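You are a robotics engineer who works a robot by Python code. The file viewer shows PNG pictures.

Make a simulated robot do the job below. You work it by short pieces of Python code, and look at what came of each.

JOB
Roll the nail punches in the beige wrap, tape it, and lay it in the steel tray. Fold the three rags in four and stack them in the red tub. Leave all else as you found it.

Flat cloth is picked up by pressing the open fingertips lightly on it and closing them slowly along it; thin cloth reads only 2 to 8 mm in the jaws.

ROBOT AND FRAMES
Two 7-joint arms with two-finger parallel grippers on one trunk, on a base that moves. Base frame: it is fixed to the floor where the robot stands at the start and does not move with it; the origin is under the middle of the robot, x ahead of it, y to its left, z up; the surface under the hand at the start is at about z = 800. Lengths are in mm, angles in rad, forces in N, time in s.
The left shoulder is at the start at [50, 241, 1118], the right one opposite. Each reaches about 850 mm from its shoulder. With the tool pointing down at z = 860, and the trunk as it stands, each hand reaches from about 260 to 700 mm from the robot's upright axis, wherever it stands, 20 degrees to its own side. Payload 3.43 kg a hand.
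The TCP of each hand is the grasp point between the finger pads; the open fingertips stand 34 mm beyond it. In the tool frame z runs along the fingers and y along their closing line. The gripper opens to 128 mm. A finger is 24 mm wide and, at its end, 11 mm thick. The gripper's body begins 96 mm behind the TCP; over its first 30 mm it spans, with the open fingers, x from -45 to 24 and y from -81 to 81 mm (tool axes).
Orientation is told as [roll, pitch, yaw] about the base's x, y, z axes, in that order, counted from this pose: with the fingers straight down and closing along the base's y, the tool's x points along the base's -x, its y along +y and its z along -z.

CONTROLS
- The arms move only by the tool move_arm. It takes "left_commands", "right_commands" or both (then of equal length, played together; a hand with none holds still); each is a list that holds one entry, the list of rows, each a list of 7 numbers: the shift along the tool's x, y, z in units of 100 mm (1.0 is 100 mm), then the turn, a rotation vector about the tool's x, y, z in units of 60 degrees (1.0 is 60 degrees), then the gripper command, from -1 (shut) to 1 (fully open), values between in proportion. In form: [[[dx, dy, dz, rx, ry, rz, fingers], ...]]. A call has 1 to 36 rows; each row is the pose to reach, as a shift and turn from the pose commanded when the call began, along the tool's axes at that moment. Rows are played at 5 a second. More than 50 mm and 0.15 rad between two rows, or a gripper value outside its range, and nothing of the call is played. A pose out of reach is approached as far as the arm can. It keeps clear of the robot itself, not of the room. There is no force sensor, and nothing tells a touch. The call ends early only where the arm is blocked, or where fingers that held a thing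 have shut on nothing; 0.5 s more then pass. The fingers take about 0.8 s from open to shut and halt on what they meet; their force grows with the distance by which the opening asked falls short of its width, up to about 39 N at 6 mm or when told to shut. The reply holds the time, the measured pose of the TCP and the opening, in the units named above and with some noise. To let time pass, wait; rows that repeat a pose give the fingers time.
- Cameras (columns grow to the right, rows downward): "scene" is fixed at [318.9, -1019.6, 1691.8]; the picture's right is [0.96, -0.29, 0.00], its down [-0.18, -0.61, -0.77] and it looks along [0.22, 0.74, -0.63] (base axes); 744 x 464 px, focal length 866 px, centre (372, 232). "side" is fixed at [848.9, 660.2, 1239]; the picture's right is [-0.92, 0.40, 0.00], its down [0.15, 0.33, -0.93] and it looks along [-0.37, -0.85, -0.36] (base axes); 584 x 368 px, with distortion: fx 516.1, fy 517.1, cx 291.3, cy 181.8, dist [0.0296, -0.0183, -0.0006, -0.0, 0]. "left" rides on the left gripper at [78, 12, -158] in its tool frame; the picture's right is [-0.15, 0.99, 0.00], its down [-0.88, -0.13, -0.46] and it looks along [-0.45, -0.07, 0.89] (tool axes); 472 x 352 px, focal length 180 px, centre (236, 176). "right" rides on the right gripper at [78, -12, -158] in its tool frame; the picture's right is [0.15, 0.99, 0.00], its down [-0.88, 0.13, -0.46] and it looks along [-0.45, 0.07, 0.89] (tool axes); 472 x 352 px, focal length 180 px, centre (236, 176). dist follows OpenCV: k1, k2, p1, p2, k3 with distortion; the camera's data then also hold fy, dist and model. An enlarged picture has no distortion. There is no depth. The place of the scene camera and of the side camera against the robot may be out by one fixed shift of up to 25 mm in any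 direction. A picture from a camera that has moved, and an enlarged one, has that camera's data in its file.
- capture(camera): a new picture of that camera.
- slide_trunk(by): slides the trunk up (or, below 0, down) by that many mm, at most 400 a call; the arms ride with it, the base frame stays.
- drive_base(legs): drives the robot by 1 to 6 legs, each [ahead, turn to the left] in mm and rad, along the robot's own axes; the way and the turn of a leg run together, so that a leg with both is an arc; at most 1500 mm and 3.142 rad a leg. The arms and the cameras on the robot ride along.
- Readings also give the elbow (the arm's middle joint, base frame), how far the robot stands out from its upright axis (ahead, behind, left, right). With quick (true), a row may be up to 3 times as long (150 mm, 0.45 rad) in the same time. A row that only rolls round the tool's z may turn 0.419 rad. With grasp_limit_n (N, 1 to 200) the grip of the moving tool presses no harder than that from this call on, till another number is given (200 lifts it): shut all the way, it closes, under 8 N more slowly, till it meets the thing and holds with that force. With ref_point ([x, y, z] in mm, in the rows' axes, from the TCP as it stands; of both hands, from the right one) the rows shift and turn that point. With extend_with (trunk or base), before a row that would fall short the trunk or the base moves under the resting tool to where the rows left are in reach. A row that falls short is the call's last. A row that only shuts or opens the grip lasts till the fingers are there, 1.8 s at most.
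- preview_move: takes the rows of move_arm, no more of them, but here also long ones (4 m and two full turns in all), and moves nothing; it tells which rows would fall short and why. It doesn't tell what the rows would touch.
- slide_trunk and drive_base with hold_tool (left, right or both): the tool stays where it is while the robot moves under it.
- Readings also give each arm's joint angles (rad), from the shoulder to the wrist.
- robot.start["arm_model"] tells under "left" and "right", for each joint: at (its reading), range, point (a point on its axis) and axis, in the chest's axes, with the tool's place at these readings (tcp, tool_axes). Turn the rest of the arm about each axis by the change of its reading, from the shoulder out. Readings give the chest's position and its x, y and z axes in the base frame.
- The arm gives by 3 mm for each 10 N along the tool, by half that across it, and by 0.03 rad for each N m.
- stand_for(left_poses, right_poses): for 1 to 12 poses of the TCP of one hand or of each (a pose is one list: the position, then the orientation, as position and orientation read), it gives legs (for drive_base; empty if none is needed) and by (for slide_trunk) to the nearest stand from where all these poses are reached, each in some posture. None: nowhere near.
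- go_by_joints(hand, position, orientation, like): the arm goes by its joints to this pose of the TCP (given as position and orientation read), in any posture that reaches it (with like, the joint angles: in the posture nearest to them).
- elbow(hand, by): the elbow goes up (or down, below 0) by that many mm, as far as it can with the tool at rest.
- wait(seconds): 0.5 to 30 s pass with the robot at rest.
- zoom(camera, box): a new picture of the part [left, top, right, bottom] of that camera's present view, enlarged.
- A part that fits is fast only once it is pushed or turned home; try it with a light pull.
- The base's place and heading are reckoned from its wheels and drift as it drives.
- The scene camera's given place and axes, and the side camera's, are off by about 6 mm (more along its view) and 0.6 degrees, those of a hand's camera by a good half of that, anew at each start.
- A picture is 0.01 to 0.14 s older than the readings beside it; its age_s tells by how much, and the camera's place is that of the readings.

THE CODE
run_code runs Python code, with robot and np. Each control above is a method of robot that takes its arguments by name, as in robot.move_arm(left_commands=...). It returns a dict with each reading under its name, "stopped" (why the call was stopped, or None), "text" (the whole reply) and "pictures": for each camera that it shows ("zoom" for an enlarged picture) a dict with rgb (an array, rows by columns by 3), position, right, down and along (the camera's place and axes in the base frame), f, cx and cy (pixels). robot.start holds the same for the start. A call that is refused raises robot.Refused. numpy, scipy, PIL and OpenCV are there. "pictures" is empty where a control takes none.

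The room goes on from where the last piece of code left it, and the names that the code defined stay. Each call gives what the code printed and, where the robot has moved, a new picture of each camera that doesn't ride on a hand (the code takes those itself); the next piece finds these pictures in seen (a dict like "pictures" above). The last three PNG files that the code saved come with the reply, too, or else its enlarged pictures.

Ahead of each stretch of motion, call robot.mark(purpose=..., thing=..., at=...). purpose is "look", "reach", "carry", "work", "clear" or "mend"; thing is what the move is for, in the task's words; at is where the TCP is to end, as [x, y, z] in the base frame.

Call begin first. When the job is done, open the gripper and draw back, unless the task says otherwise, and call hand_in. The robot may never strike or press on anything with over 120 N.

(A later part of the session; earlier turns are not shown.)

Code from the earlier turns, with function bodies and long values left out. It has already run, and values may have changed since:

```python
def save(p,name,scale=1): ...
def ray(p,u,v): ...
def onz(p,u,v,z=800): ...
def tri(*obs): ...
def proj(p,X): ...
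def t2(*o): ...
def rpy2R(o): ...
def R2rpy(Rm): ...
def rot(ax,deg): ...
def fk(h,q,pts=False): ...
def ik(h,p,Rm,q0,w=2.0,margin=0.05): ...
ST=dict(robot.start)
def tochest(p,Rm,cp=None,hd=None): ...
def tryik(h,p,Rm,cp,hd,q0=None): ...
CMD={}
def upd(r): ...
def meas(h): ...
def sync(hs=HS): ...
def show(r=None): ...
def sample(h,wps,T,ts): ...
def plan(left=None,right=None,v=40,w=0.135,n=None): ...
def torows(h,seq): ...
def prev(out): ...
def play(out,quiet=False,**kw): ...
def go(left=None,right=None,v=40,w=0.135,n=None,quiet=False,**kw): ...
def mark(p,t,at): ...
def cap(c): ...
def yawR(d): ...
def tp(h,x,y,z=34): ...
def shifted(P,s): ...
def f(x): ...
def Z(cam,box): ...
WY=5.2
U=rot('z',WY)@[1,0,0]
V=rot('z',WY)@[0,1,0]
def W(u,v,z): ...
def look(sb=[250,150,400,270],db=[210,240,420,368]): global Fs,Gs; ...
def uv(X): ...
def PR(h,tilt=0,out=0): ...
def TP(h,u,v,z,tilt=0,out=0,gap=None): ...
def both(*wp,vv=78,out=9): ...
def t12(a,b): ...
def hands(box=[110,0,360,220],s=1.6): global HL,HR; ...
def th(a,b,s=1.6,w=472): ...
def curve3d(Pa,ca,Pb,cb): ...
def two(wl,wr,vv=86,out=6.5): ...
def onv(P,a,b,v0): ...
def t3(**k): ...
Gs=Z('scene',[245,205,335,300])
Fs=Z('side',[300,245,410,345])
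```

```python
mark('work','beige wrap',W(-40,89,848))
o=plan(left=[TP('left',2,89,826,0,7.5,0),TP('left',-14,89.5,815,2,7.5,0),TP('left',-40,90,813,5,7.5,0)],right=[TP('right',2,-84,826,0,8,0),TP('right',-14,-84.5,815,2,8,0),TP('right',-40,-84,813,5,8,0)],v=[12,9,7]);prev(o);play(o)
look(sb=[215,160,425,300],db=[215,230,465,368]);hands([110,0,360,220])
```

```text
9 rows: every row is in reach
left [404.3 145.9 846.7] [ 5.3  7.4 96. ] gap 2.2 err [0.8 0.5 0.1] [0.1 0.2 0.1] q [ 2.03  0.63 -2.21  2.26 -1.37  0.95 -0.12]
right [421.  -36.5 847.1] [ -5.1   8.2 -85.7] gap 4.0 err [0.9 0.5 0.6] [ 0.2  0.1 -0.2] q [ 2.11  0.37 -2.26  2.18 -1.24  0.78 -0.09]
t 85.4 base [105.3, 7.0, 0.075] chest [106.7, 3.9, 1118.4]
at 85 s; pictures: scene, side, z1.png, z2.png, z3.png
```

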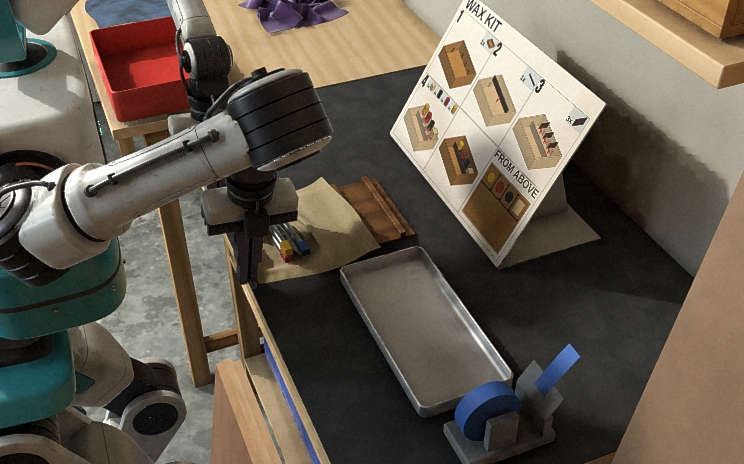

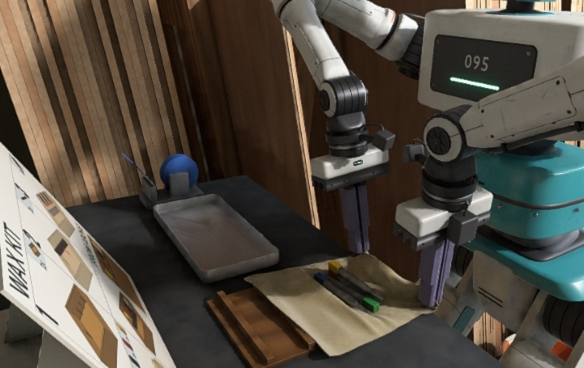

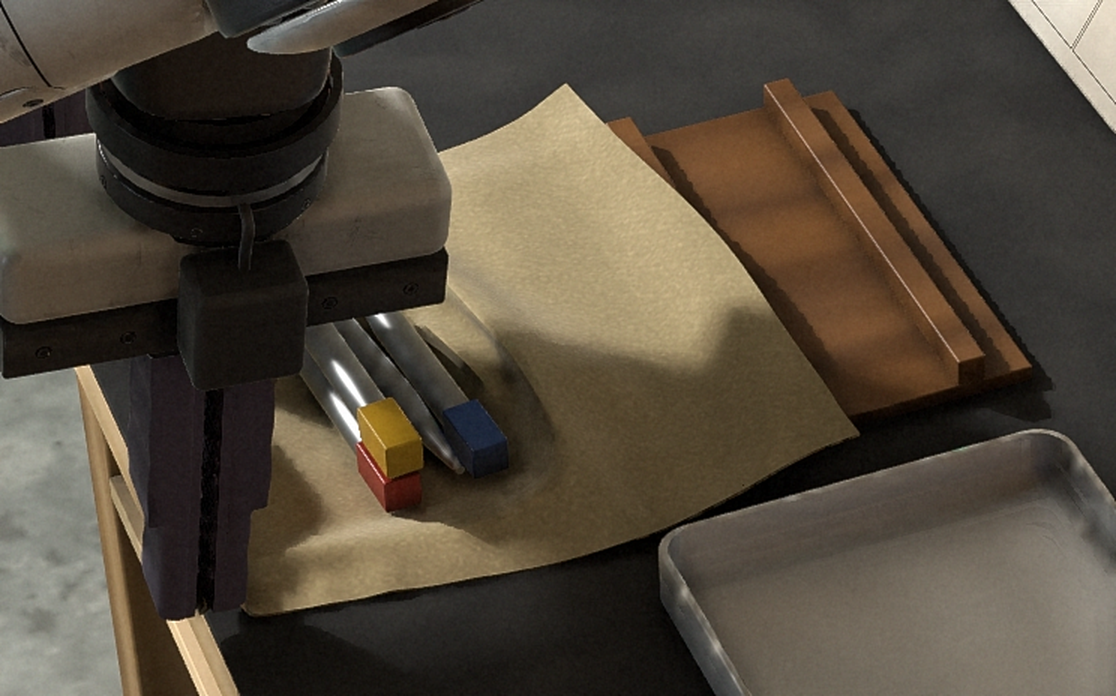

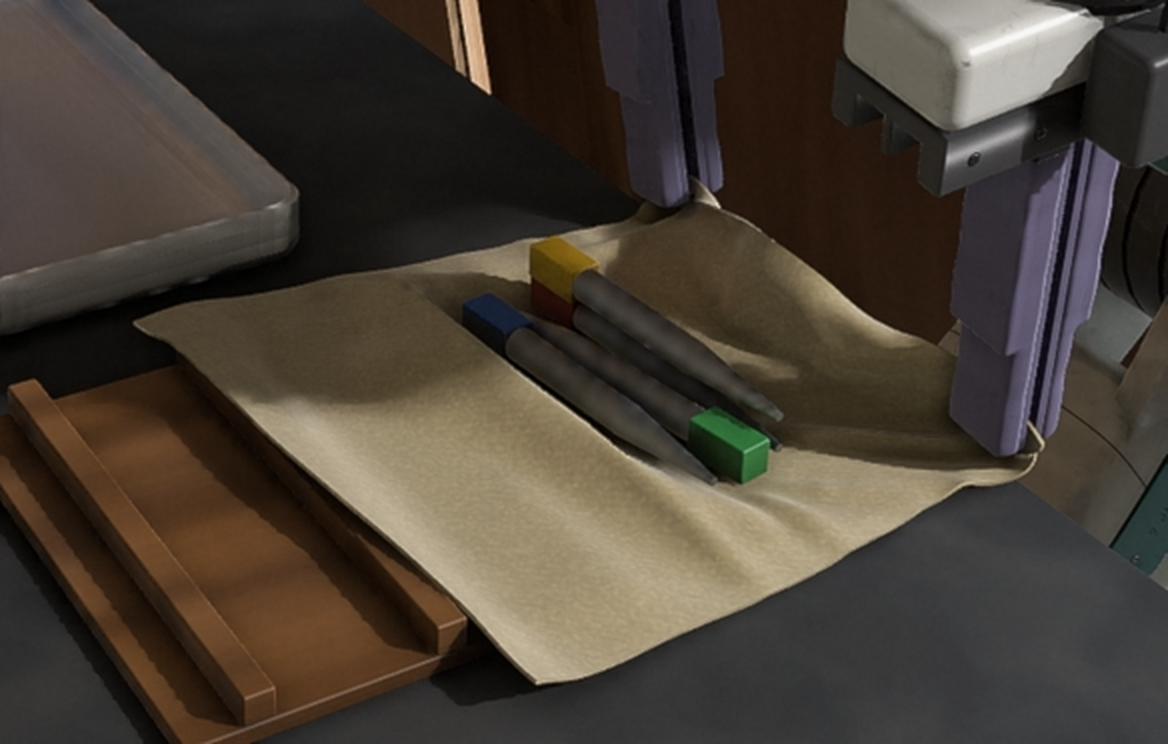

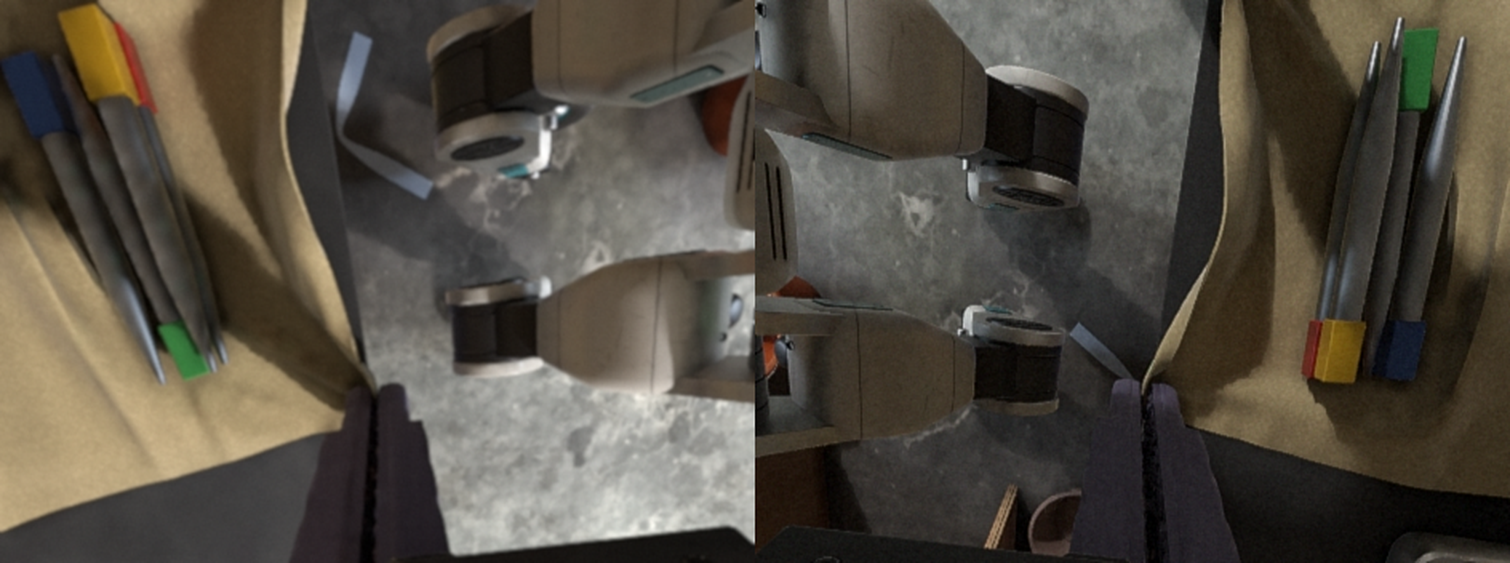

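```python
for nm,k in dict(FL=dict(g=(567,84),f=(537,684)),FR=dict(g=(858,434),f=(134,322)),yh_far=dict(g=(422,443),f=(531,244)),yh_near=dict(g=(387,451),f=(559,237)),bh_far=dict(g=(508,441),f=(463,302)),bh_near=dict(g=(474,449),f=(491,293))).items(): print(nm,t3(**k))
def th2(a,b): X,e=th(a,b);return uv(X),e
print('btip',th2((162,381),(1463,38)),'rtip',th2((225,361),(1377,43)),'ytip',th2((213,370),(1400,19)))
print('btip',uv(onz(Fs,714/2,481/2,807)),'rtip',uv(onz(Fs,779/2,447/2,807)),'g',uv(onz(Fs,744/2,451/2,812.5)),uv(onz(Fs,768/2,443/2,812.5)))
print('near rail L',uv(onz(Fs,437/2,627/2,815.7)),uv(onz(Fs,466/2,620/2,815.7)))
curve3d(Fs,np.array([(470,621),(400,550),(330,488),(270,435),(215,385),(175,347)])/2,Gs,np.array([(567,84),(608,125),(660,178),(700,217),(740,265),(780,325),(820,380),(858,434)])/1.5)
print('table edge',uv(onz(Fs,1020/2,483/2,800)),uv(onz(Fs,500/2,98/2,800)))
```

```text
FL (array([156.6, 123.6, 812.2]), [0.3, 0.3])
FR (array([178.5, -94.4, 813.6]), [0.1, 0.1])
yh_far (array([ 43.4, -58. , 824.4]), [0.9, 0.9])
yh_near (array([ 32. , -57.4, 824.3]), [0.9, 0.9])
bh_far (array([ 73.3, -53.7, 812.1]), [0.6, 0.6])
bh_near (array([ 61.9, -53.6, 812.4]), [0.5, 0.5])
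btip (array([ 51. ,  62.9, 815.3]), [1.9, 1.9]) rtip (array([ 23.4,  58.8, 814.6]), [1.8, 1.8]) ytip (array([ 25.6,  60.4, 825.9]), [1.6, 1.6])
btip [ 54.9  66.5 807. ] rtip [ 26.   61.8 807. ] g [ 42.2  64.5 812.5] [ 33.   64.7 812.5]
near rail L [170.7  94.  815.7] [162.2  95.3 815.7]
[160.4  94.4 814.1] [0.0, 0.0]
[163.9  61.3 817.4] [0.1, 0.1]
[168.7  27.9 819.6] [0.0, 0.0]
[172.2  -4.6 820. ] [0.1, 0.1]
[174.  -40.3 818.2] [0.1, 0.1]
[175.5 -67.6 817.7] [0.0, 0.0]
table edge [-34.7 105.9 800. ] [ -35.1 -201.2  800. ]
at 85 s; pictures: none, as the robot has not moved
```

```python
mark('work','beige wrap',W(-60,88,838))
o=plan(left=[TP('left',-42,89,805,5,7.5,0),TP('left',-57,88,803.5,7,7.5,0)],right=[TP('right',-42,-85,805,5,8,0),TP('right',-67,-86,803.5,7,8,0)],v=[6,5]);prev(o);play(o)
look(sb=[215,160,425,300],db=[235,230,465,368]);hands([110,0,360,220])
```

```text
7 rows: every row is in reach
left [388.5 142.9 837.3] [ 7.5  7.4 96.3] gap 2.2 err [0.6 0.9 0.3] [0.  0.4 0.1] q [ 2.    0.62 -2.22  2.28 -1.38  0.94 -0.1 ]
right [395.1 -40.7 837.7] [ -7.2   8.2 -85.7] gap 4.3 err [0.5 0.7 0.8] [0.2 0.2 0.1] q [ 2.09  0.37 -2.27  2.24 -1.27  0.76 -0.04]
t 87.3 base [105.3, 7.0, 0.075] chest [106.7, 3.8, 1118.4]
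at 87 s; pictures: scene, side, z1.png, z2.png, z3.png
```

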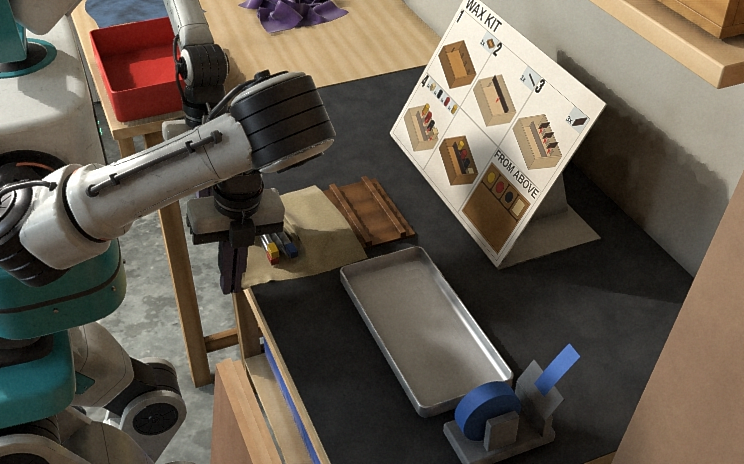

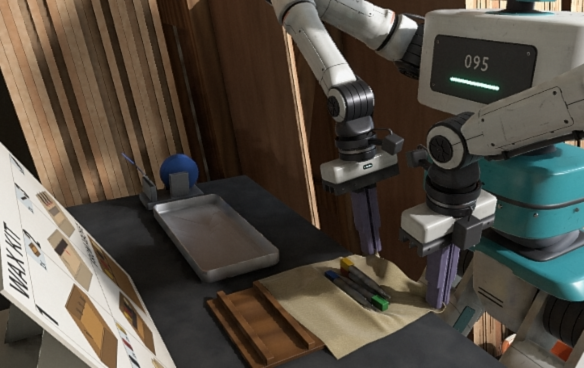

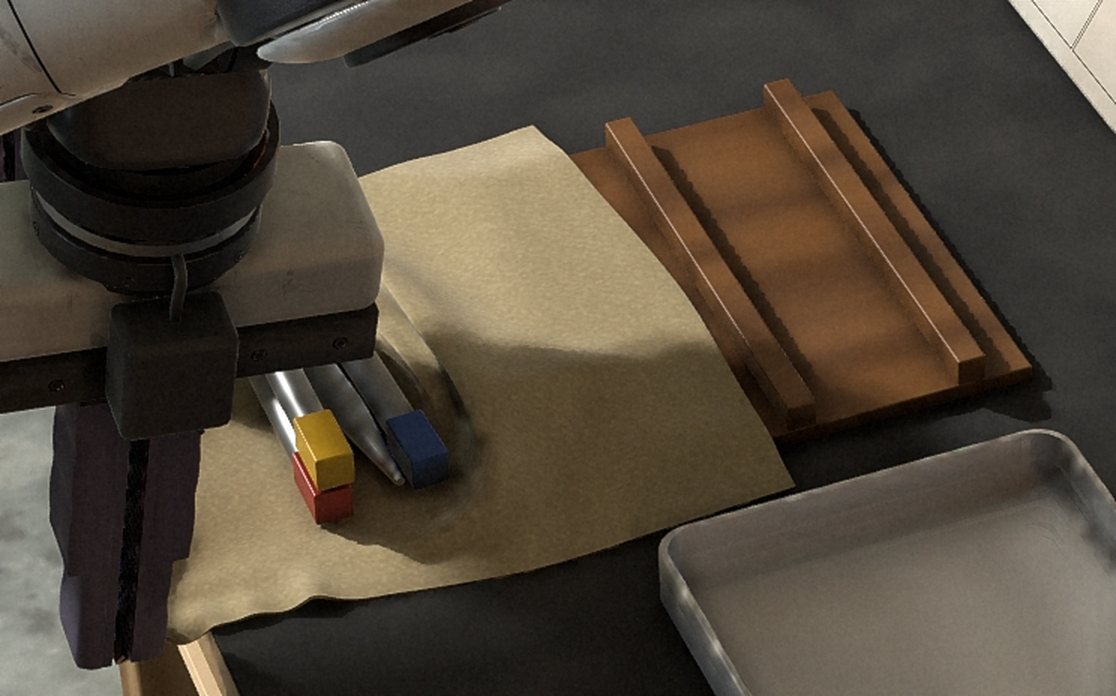

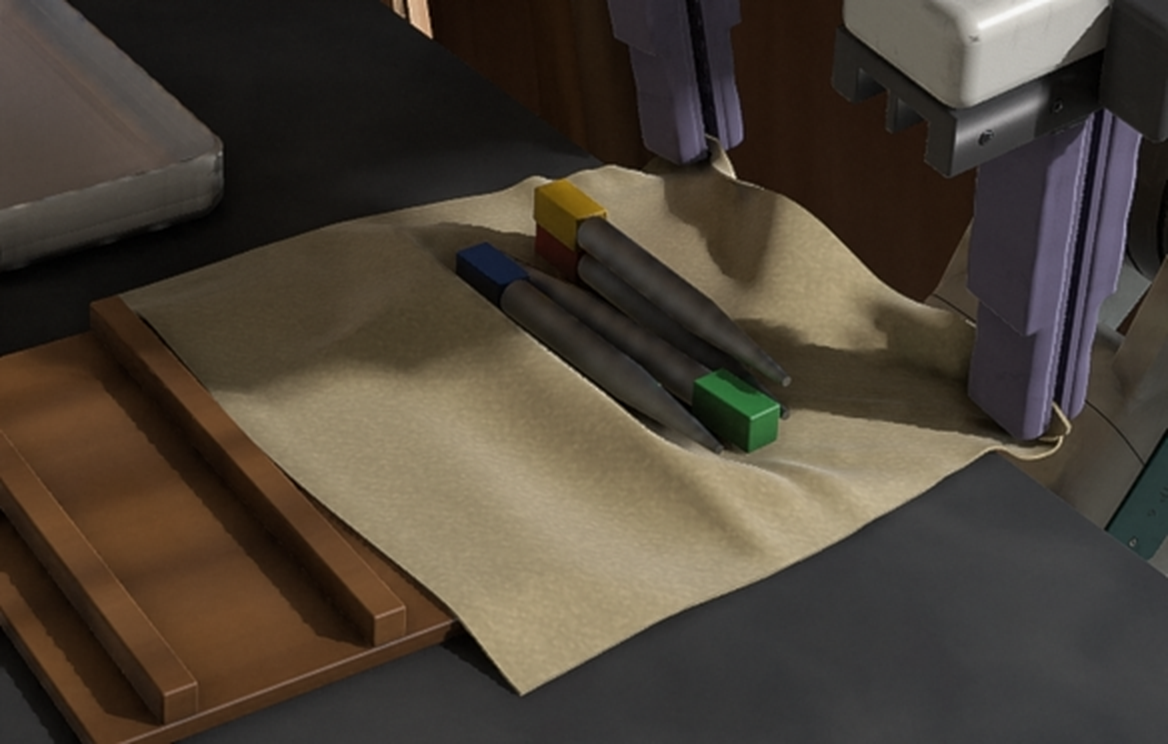

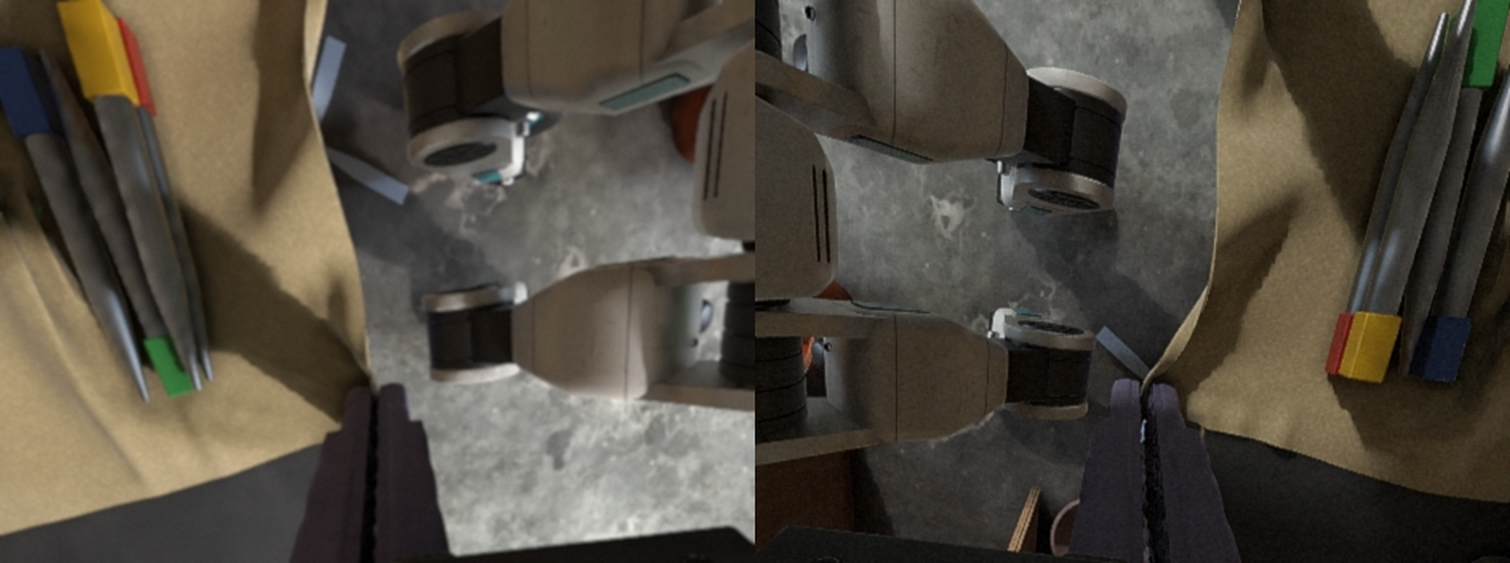

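```python
for nm,k in dict(FL=dict(g=(531,125),f=(521,694)),FR=dict(g=(794,486),f=(121,297))).items(): print(nm,t3(**k))
curve3d(Fs,np.array([(455,615),(400,565),(330,512),(270,462),(215,397),(150,325)])/2,Gs,np.array([(531,125),(570,155),(620,218),(670,275),(705,328),(745,395),(794,486)])/1.5)
Gs=Z('scene',[250,215,320,275]);Fs=Z('side',[315,250,400,318]);save(Gs,'z1.png',1.5);save(Fs,'z2.png',2)
HL=Z('left',[85,0,205,150]);HR=Z('right',[270,0,390,150]);save(np.hstack([HL['rgb'],HR['rgb']]),'z3.png',2)
```

```text
FL (array([142.1, 120.9, 799.8]), [0.8, 0.8])
FR (array([153.6, -95.8, 800.9]), [2.0, 2.0])
[145.3  93.2 805.9] [0.0, 0.0]
[147.7  69.3 806.5] [0.0, 0.0]
[151.8  38.9 805.3] [0.0, 0.0]
[155.2  10.3 805.1] [0.0, 0.0]
[155.1 -23.5 806.9] [0.1, 0.1]
[154.6 -68.2 806.4] [0.0, 0.0]
at 87 s; pictures: z1.png, z2.png, z3.png
```

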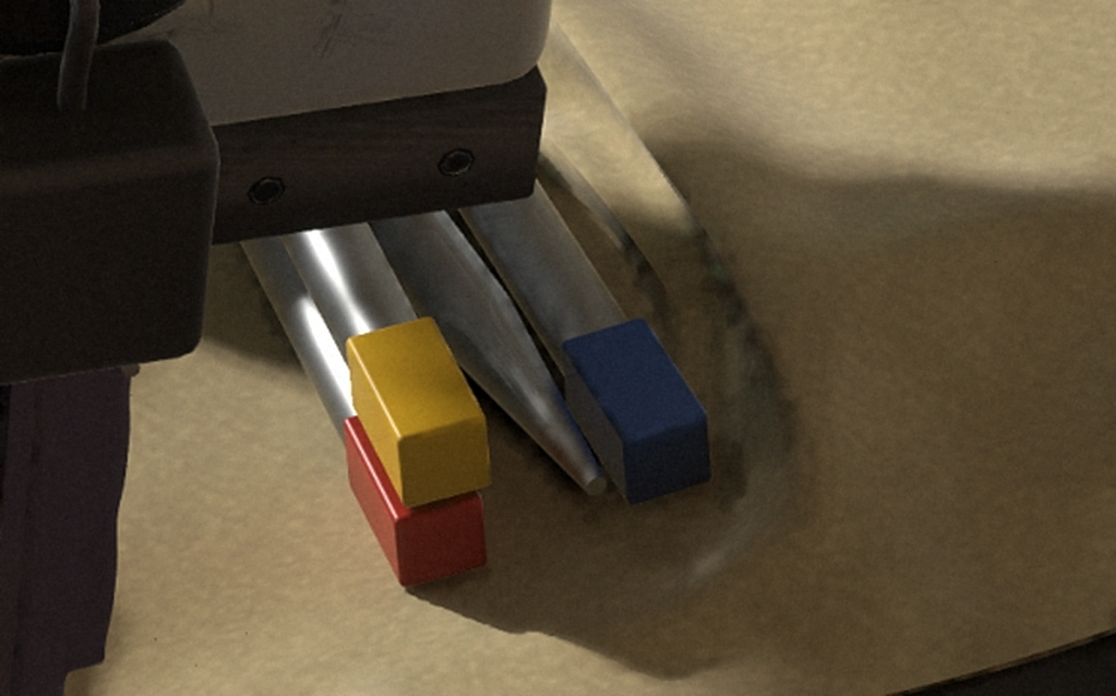

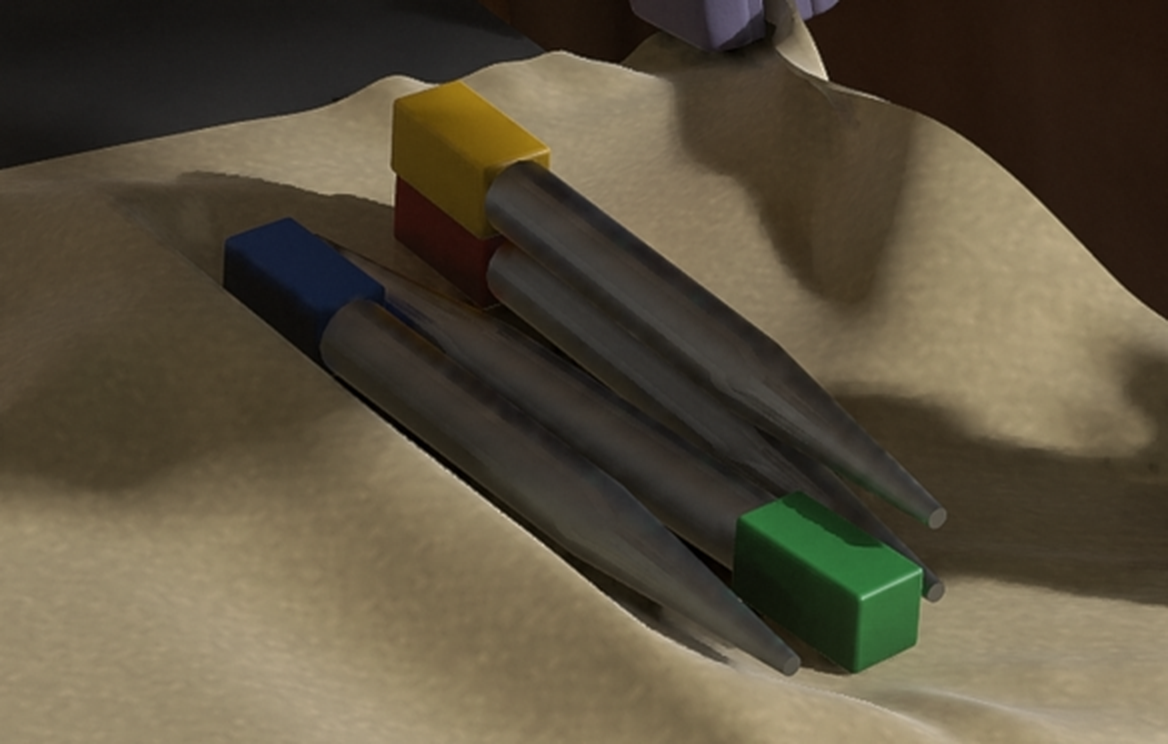

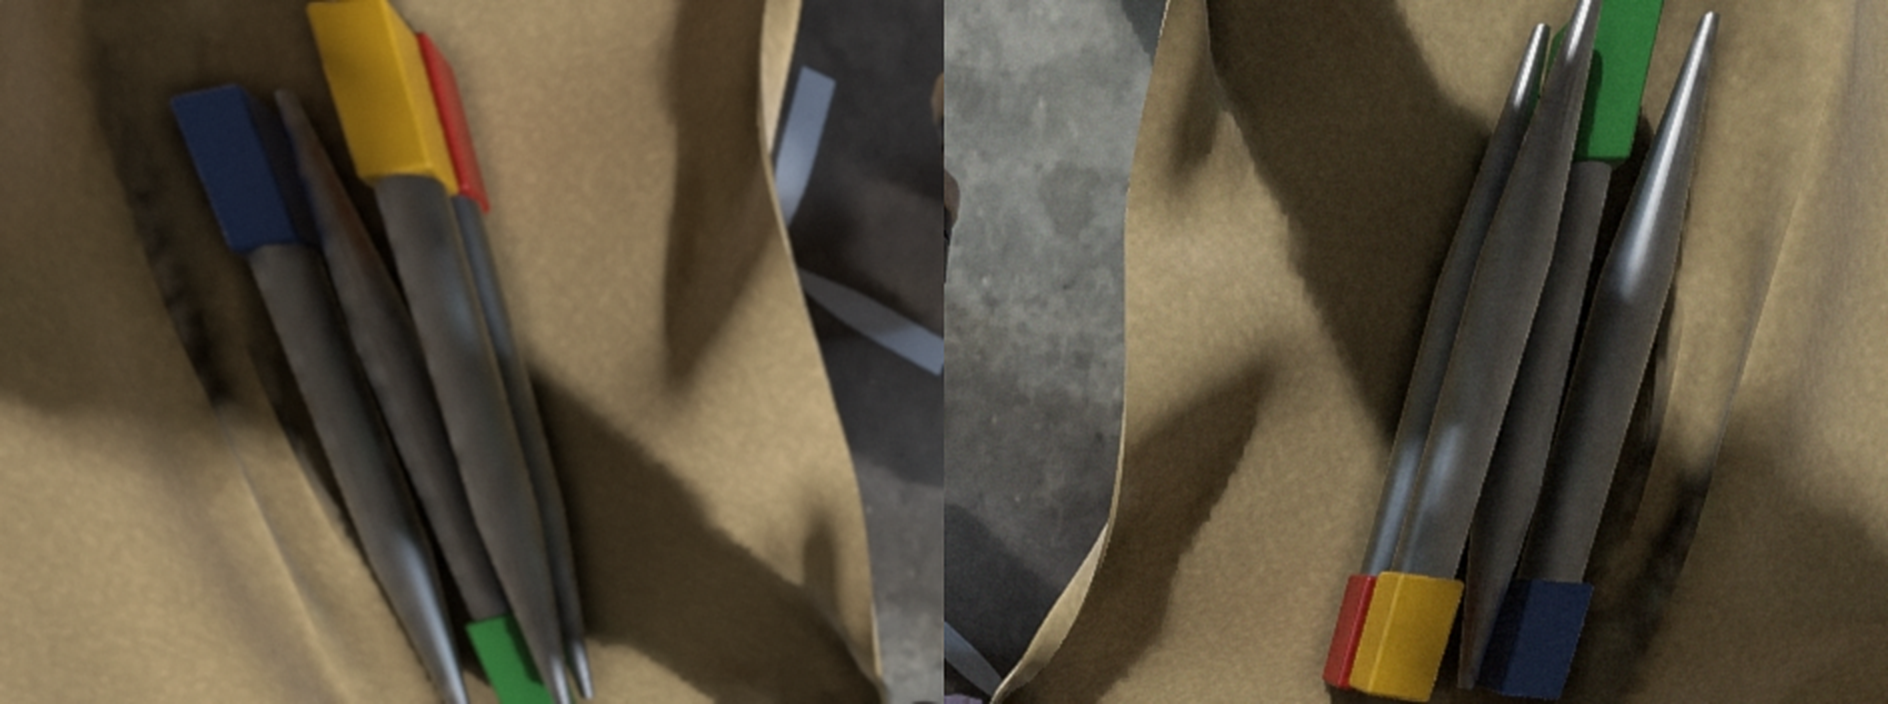

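```python
print('b far',t3(g=(706,414),f=(225,241)),'b near',t3(g=(624,437),f=(290,217)))
print('y far',t3(g=(484,416),f=(393,101)),'y near',t3(g=(399,436),f=(461,79)))
print('gtip',t3(g=(596,485),f=(318,238)),t3(g=(596,485),l=(283,93)))
print('btip',t3(f=(791,664),r=(1711,15)),uv(onz(Fs,791/2,664/2,806.7)))
print('rtip',t3(f=(934,590),r=(1542,27)),uv(onz(Fs,934/2,590/2,806.7)),'ytip',uv(onz(Fs,937/2,517/2,819)))
print('ghead',uv(onz(Fs,860/2,598/2,812.4)),uv(onz(Fs,921/2,570/2,812.4)))
```

```text
b far (array([ 54.1, -50.9, 811.9]), [0.3, 0.3]) b near (array([ 42.2, -51.6, 812.1]), [0.3, 0.3])
y far (array([ 22.1, -54.7, 824.8]), [0.3, 0.3]) y near (array([ 10. , -54.7, 825.2]), [0.5, 0.5])
gtip (array([ 36.9, -52.8, 806.2]), [0.8, 0.8]) (array([ 37.2, -52.2, 805.1]), [0.6, 0.6])
btip (array([ 42.3,  69.8, 807.8]), [0.4, 0.4]) [ 40.9  68.8 806.7]
rtip (array([ 14.7,  65.3, 807.6]), [0.4, 0.4]) [ 13.5  64.6 806.7] ytip [ 14.6  65.2 819. ]
ghead [ 29.   67.6 812.4] [ 17.8  66.5 812.4]
at 87 s; pictures: none, as the robot has not moved
```

```python
mark('clear','beige wrap',W(-22,-86,840))
go(left=[TP('left',-46,89,812,4,14,0),TP('left',-36,90,815,0,22,0),TP('left',-36,90,816,0,28,0)],right=[TP('right',-48,-86,809,4,6,0),TP('right',-23,-87,805,0,3,0),TP('right',-23,-87,805,0,3,16)],v=14,quiet=True)
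RB=yawR(WY+3.2); cb=W(44.9+7,9+0.4,0)
mark('reach','blue nail punch',cb+[0,0,858])
o=plan(right=[TP('right',-22,-88,842,0,3,20),(W(40,-15,885),yawR(-15),128),(cb+[0,0,858],RB,128)],v=[20,40,20]);prev(o);play(o)
Gs=Z('scene',[230,205,330,300]);Fs=Z('side',[300,240,440,335]);save(Gs,'z1.png',1.5);save(Fs,'z2.png',2)
HR=Z('right',[130,60,340,200]);save(HR,'z3.png',2.5)
```

```text
14 rows: every row is in reach
left [403.7 157.6 846.1] [ 0.2 27.7 95.1] gap 2.2 err [0.2 0.6 0.1] [ 0.3  0.2 -0.2] q [ 1.86  1.08 -2.16  2.38 -1.53  0.79 -0.38]
right [499.9  69.6 858.5] [-0.1  0.1  8.6] gap 128.2 err [0.1 0.8 0.5] [-0.1  0.1  0.2] q [ 1.88  0.06 -1.98  1.64 -1.27  1.18 -1.75]
t 92.0 base [105.3, 7.0, 0.075] chest [106.4, 4.1, 1117.8]
at 92 s; pictures: scene, side, z1.png, z2.png, z3.png
```

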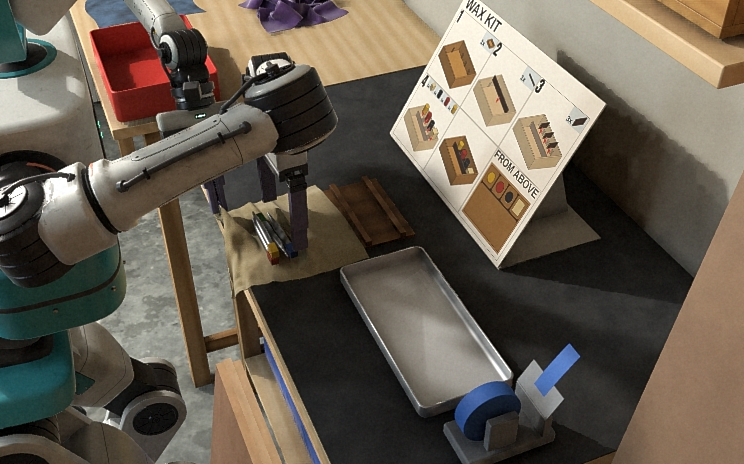

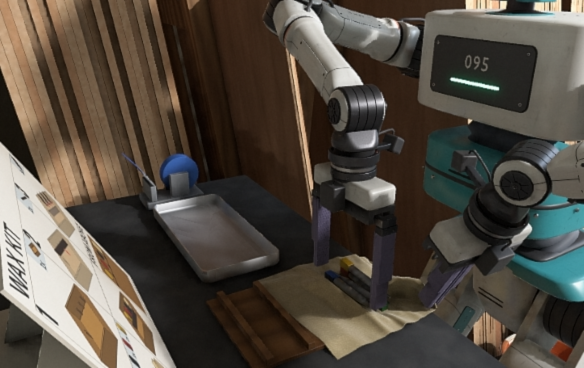

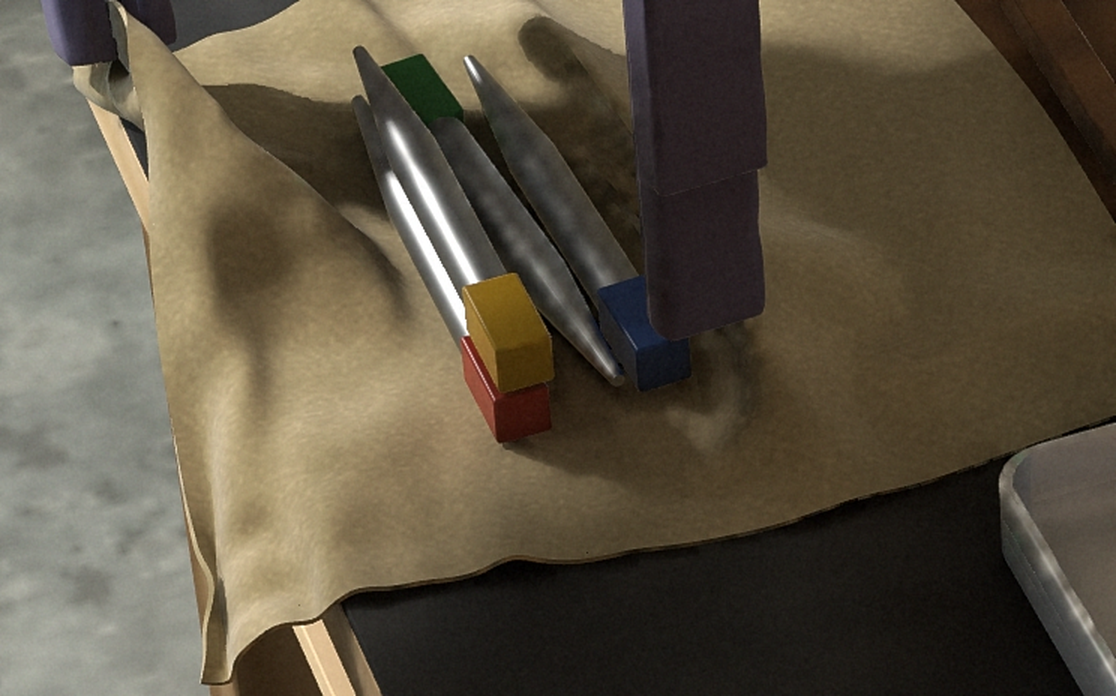

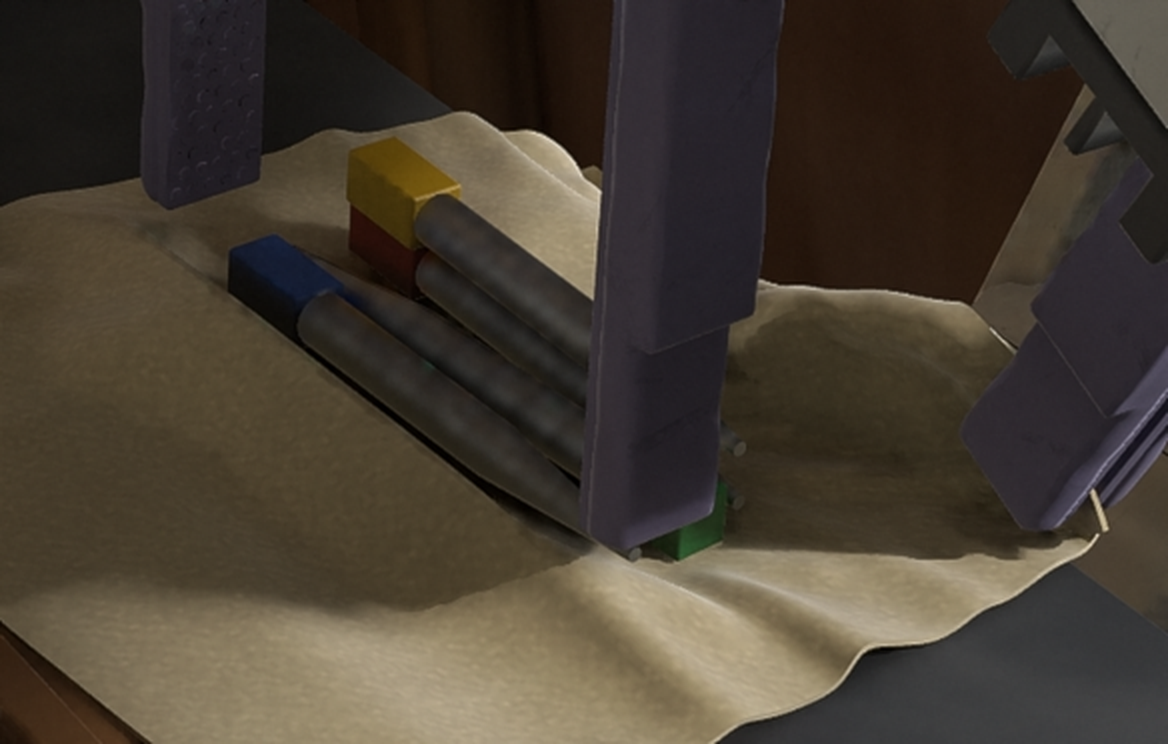

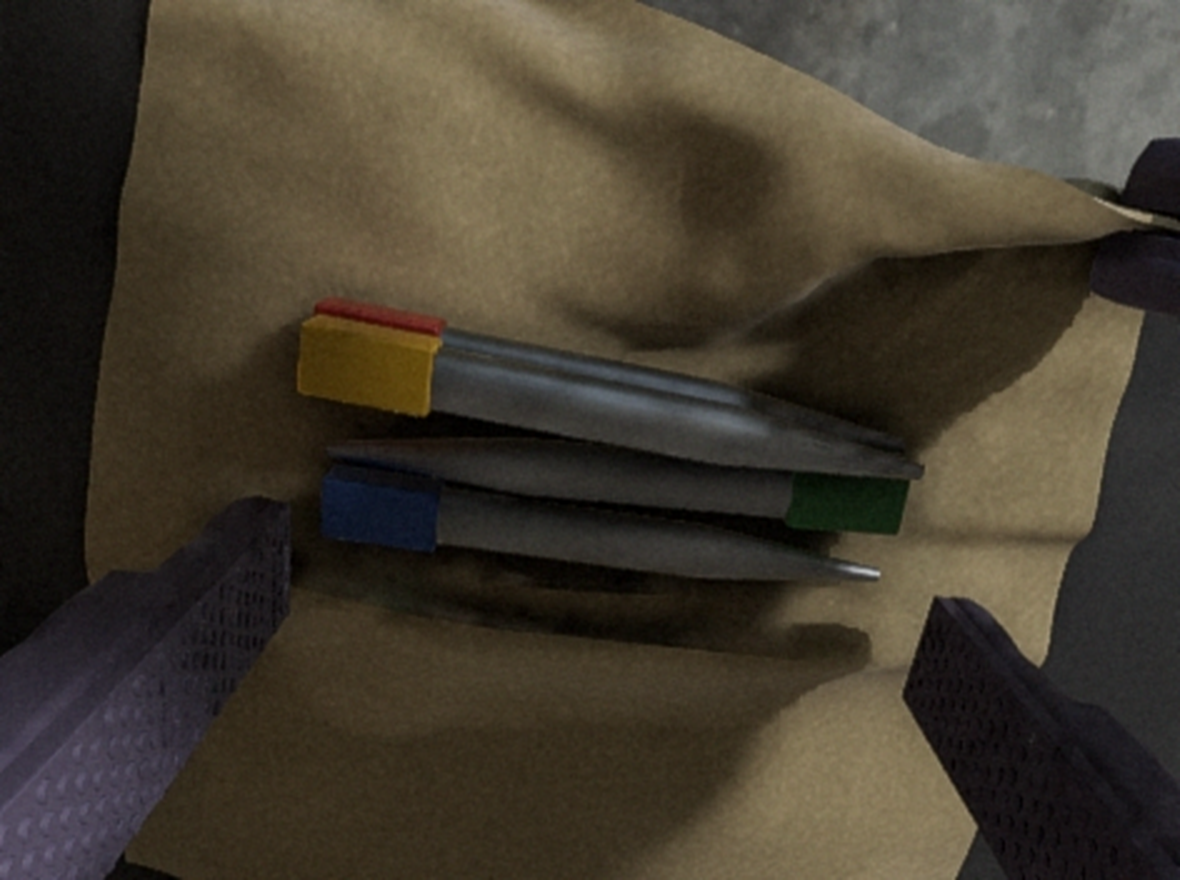

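```python
pr,Rr=meas('right');g=ST['right_finger_gap']/2
for nm,X,o_ in [('-y near',tp('right',12,-g),(290,503)),('-y far',tp('right',-12,-g),(290,608)),('+y near',tp('right',12,g),(935,597)),('+y far',tp('right',-12,g),(903,695))]: print(nm,(proj(HR,X)*2.5).round(0),o_)
def tool(h,X): p,Rm=meas(h);return (Rm.T@(np.array(X)-p)).round(1)
for nm,a,z in [('bhead near',(324,480),812),('bhead far',(322,537),812),('btip',(880,575),807),('gtip',(328,452),806.5),('ghead far',(897,533),812.4)]:
    X=onz(HR,a[0]/2.5,a[1]/2.5,z);print(nm,tool('right',X),uv(X))
print(t3(g=(468,58),f=(634,553)), tool('right',W(*t3(g=(468,58),f=(634,553))[0])))
print('finger in side',(proj(Fs,tp('right',-12,-g))*2).round(0),(168,210),(proj(Fs,tp('right',12,-g))*2).round(0),(261,181))
print('finger in scene',(proj(Gs,tp('right',12,-g-11))*1.5).round(0),(665,343),(proj(Gs,tp('right',-12,-g-11))*1.5).round(0),(765,315))
```

```text
-y near [282. 510.] (290, 503)
-y far [281. 622.] (290, 608)
+y near [917. 601.] (935, 597)
+y far [884. 704.] (903, 695)
bhead near [ 15.4 -59.1  46.6] [ 40.1 -49.8 812. ]
bhead far [  3.1 -59.2  46.6] [ 52.4 -49.1 812. ]
btip [10.7 61.2 51.4] [ 37.6  70.5 807. ]
gtip [ 19.7 -59.7  52.2] [ 35.8 -50.6 806.5]
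ghead far [22.  60.3 46. ] [ 26.4  69.  812.4]
(array([ 39.9,  67.8, 806. ]), [0.2, 0.2]) [ 8.6 58.3 52.4]
finger in side [167. 209.] (168, 210) [262. 177.] (261, 181)
finger in scene [662. 341.] (665, 343) [766. 310.] (765, 315)
at 92 s; pictures: none, as the robot has not moved
```

```python
p0=pr+Rr@np.array([1.2,-1.5,0])+(CMD['right'][0]-pr)
mark('reach','blue nail punch',[p0[0],p0[1],837.5])
go(right=[([p0[0],p0[1],851],RB,128),([p0[0],p0[1],837.3],RB,128),(None,None,100),(None,None,100)],v=8,grasp_limit_n=10)
Gs=Z('scene',[230,205,330,300]);Fs=Z('side',[300,240,440,335]);save(Gs,'z1.png',1.5);save(Fs,'z2.png',2)
HR=Z('right',[130,60,340,200]);save(HR,'z3.png',2.5)
```

```text
left [403.7 157.5 846. ] [ 0.2 27.7 95.1] gap 2.2 err [ 0.2  0.5 -0. ] [ 0.3  0.2 -0.2] q [ 1.86  1.08 -2.16  2.38 -1.53  0.79 -0.38]
right [499.1  67.8 837.7] [-0.1  0.   8.4] gap 119.5 err [0.2 0.7 0.4] [-0.1 -0.   0. ] q [ 1.84  0.05 -2.01  1.64 -1.3   1.14 -1.74]
t 94.3 base [105.3, 7.0, 0.075] chest [106.4, 4.0, 1117.8]
at 94 s; pictures: scene, side, z1.png, z2.png, z3.png
```

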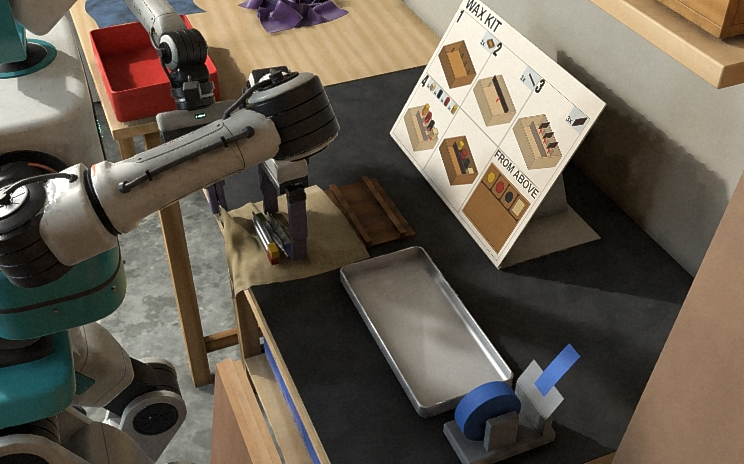

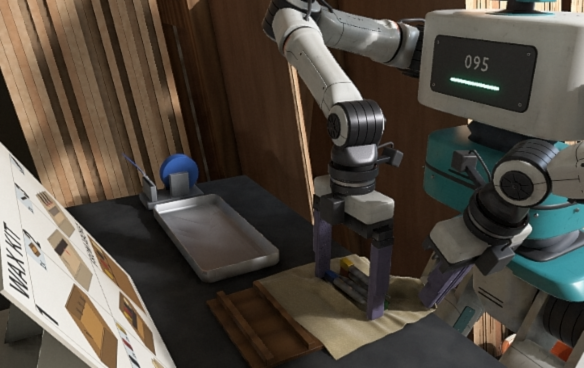

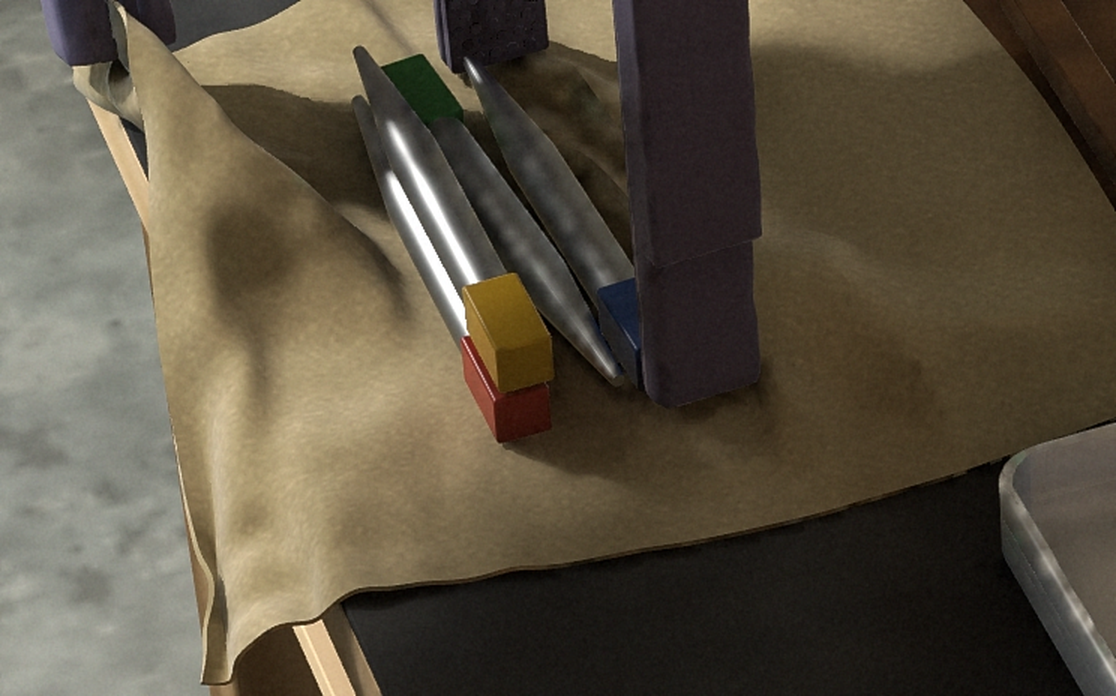

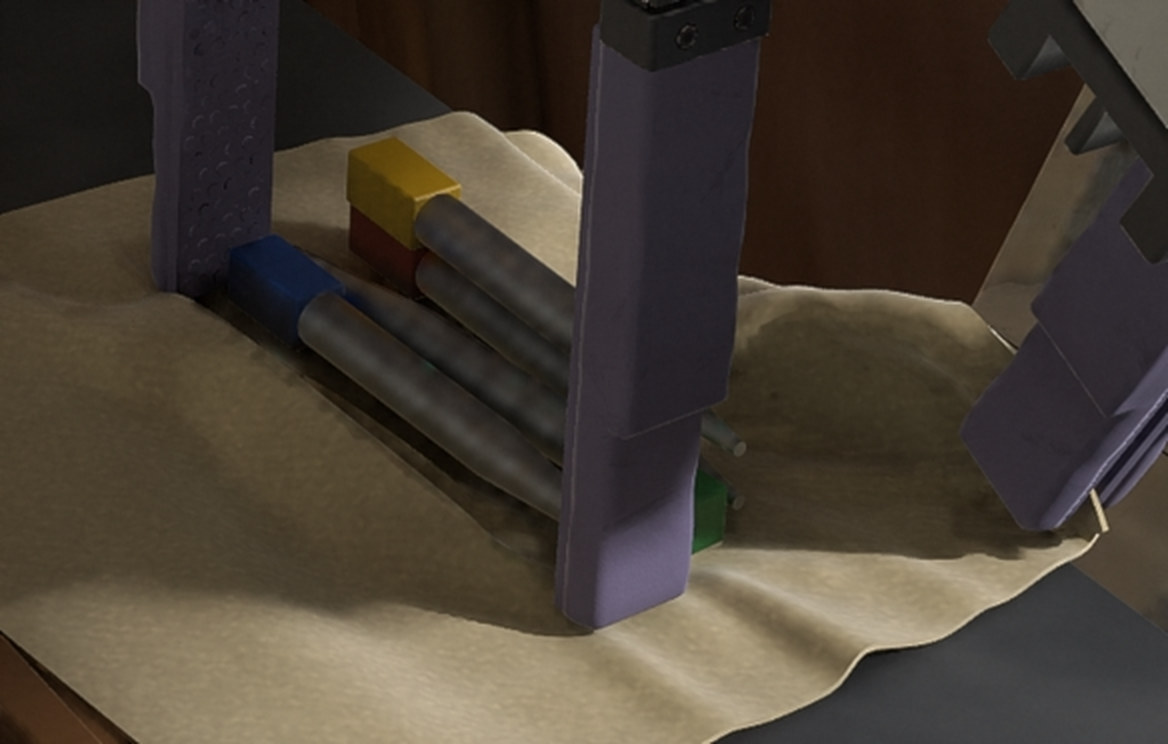

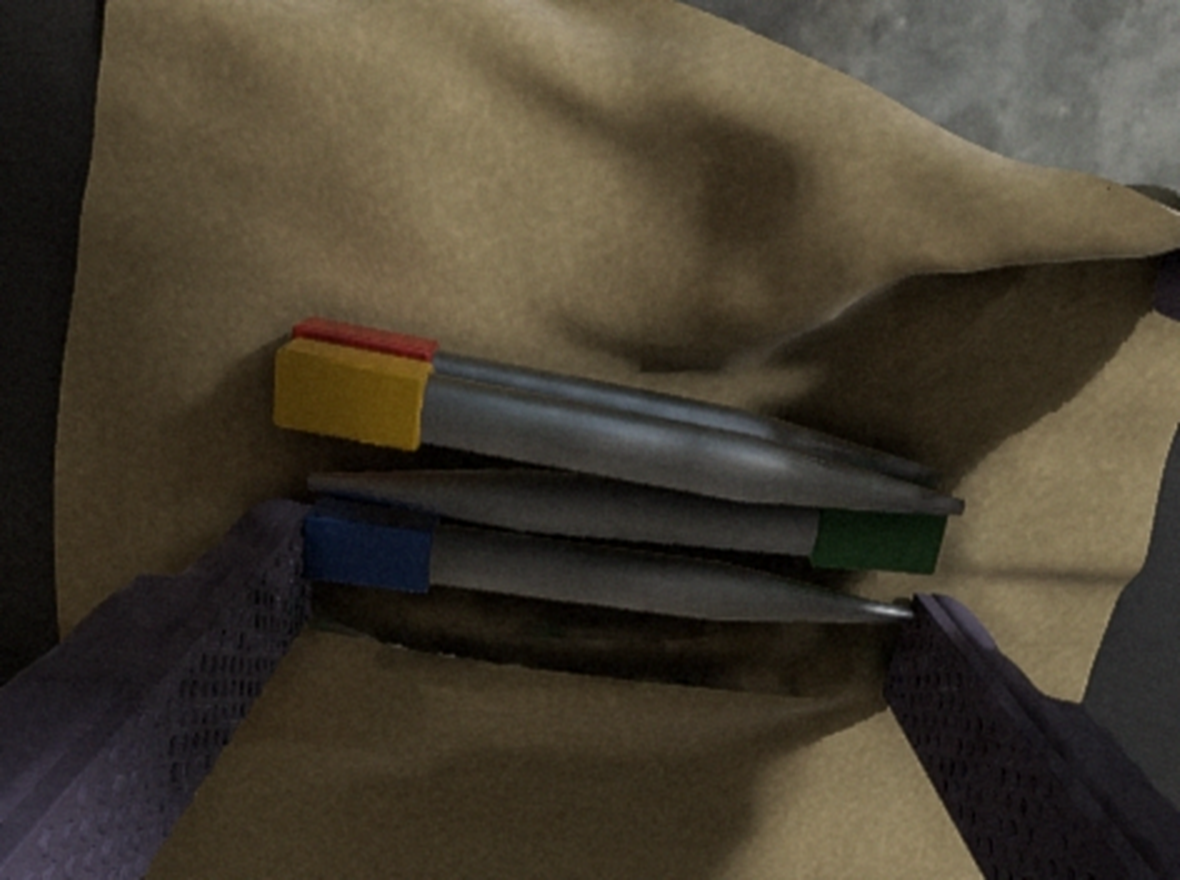

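```python
p1=CMD['right'][0].copy();p2=p1-15.4*U-2.5*V;RB2=yawR(WY+2.2)
mark('carry','blue nail punch',p2+[0,0,13])
go(right=[(p1+[0,0,16],RB,100),(p2+[0,0,16.5],RB2,100),(p2+[0,0,12.6],RB2,100)],v=[8,8,4])
Gs=Z('scene',[230,205,330,300]);Fs=Z('side',[300,240,440,335]);save(Gs,'z1.png',1.5);save(Fs,'z2.png',2)
HR=Z('right',[130,60,340,200]);save(HR,'z3.png',2.5)
```

```text
left [403.8 157.6 846. ] [ 0.2 27.7 95.2] gap 2.2 err [ 0.3  0.6 -0. ] [ 0.3  0.2 -0.1] q [ 1.86  1.08 -2.16  2.38 -1.53  0.79 -0.38]
right [484.1  63.6 850.7] [0.  0.  7.5] gap 119.5 err [0.3 0.4 0.8] [0.  0.  0.1] q [ 1.88  0.07 -1.99  1.72 -1.3   1.15 -1.67]
t 95.7 base [105.3, 7.0, 0.075] chest [106.5, 4.0, 1117.8]
at 96 s; pictures: scene, side, z1.png, z2.png, z3.png
```

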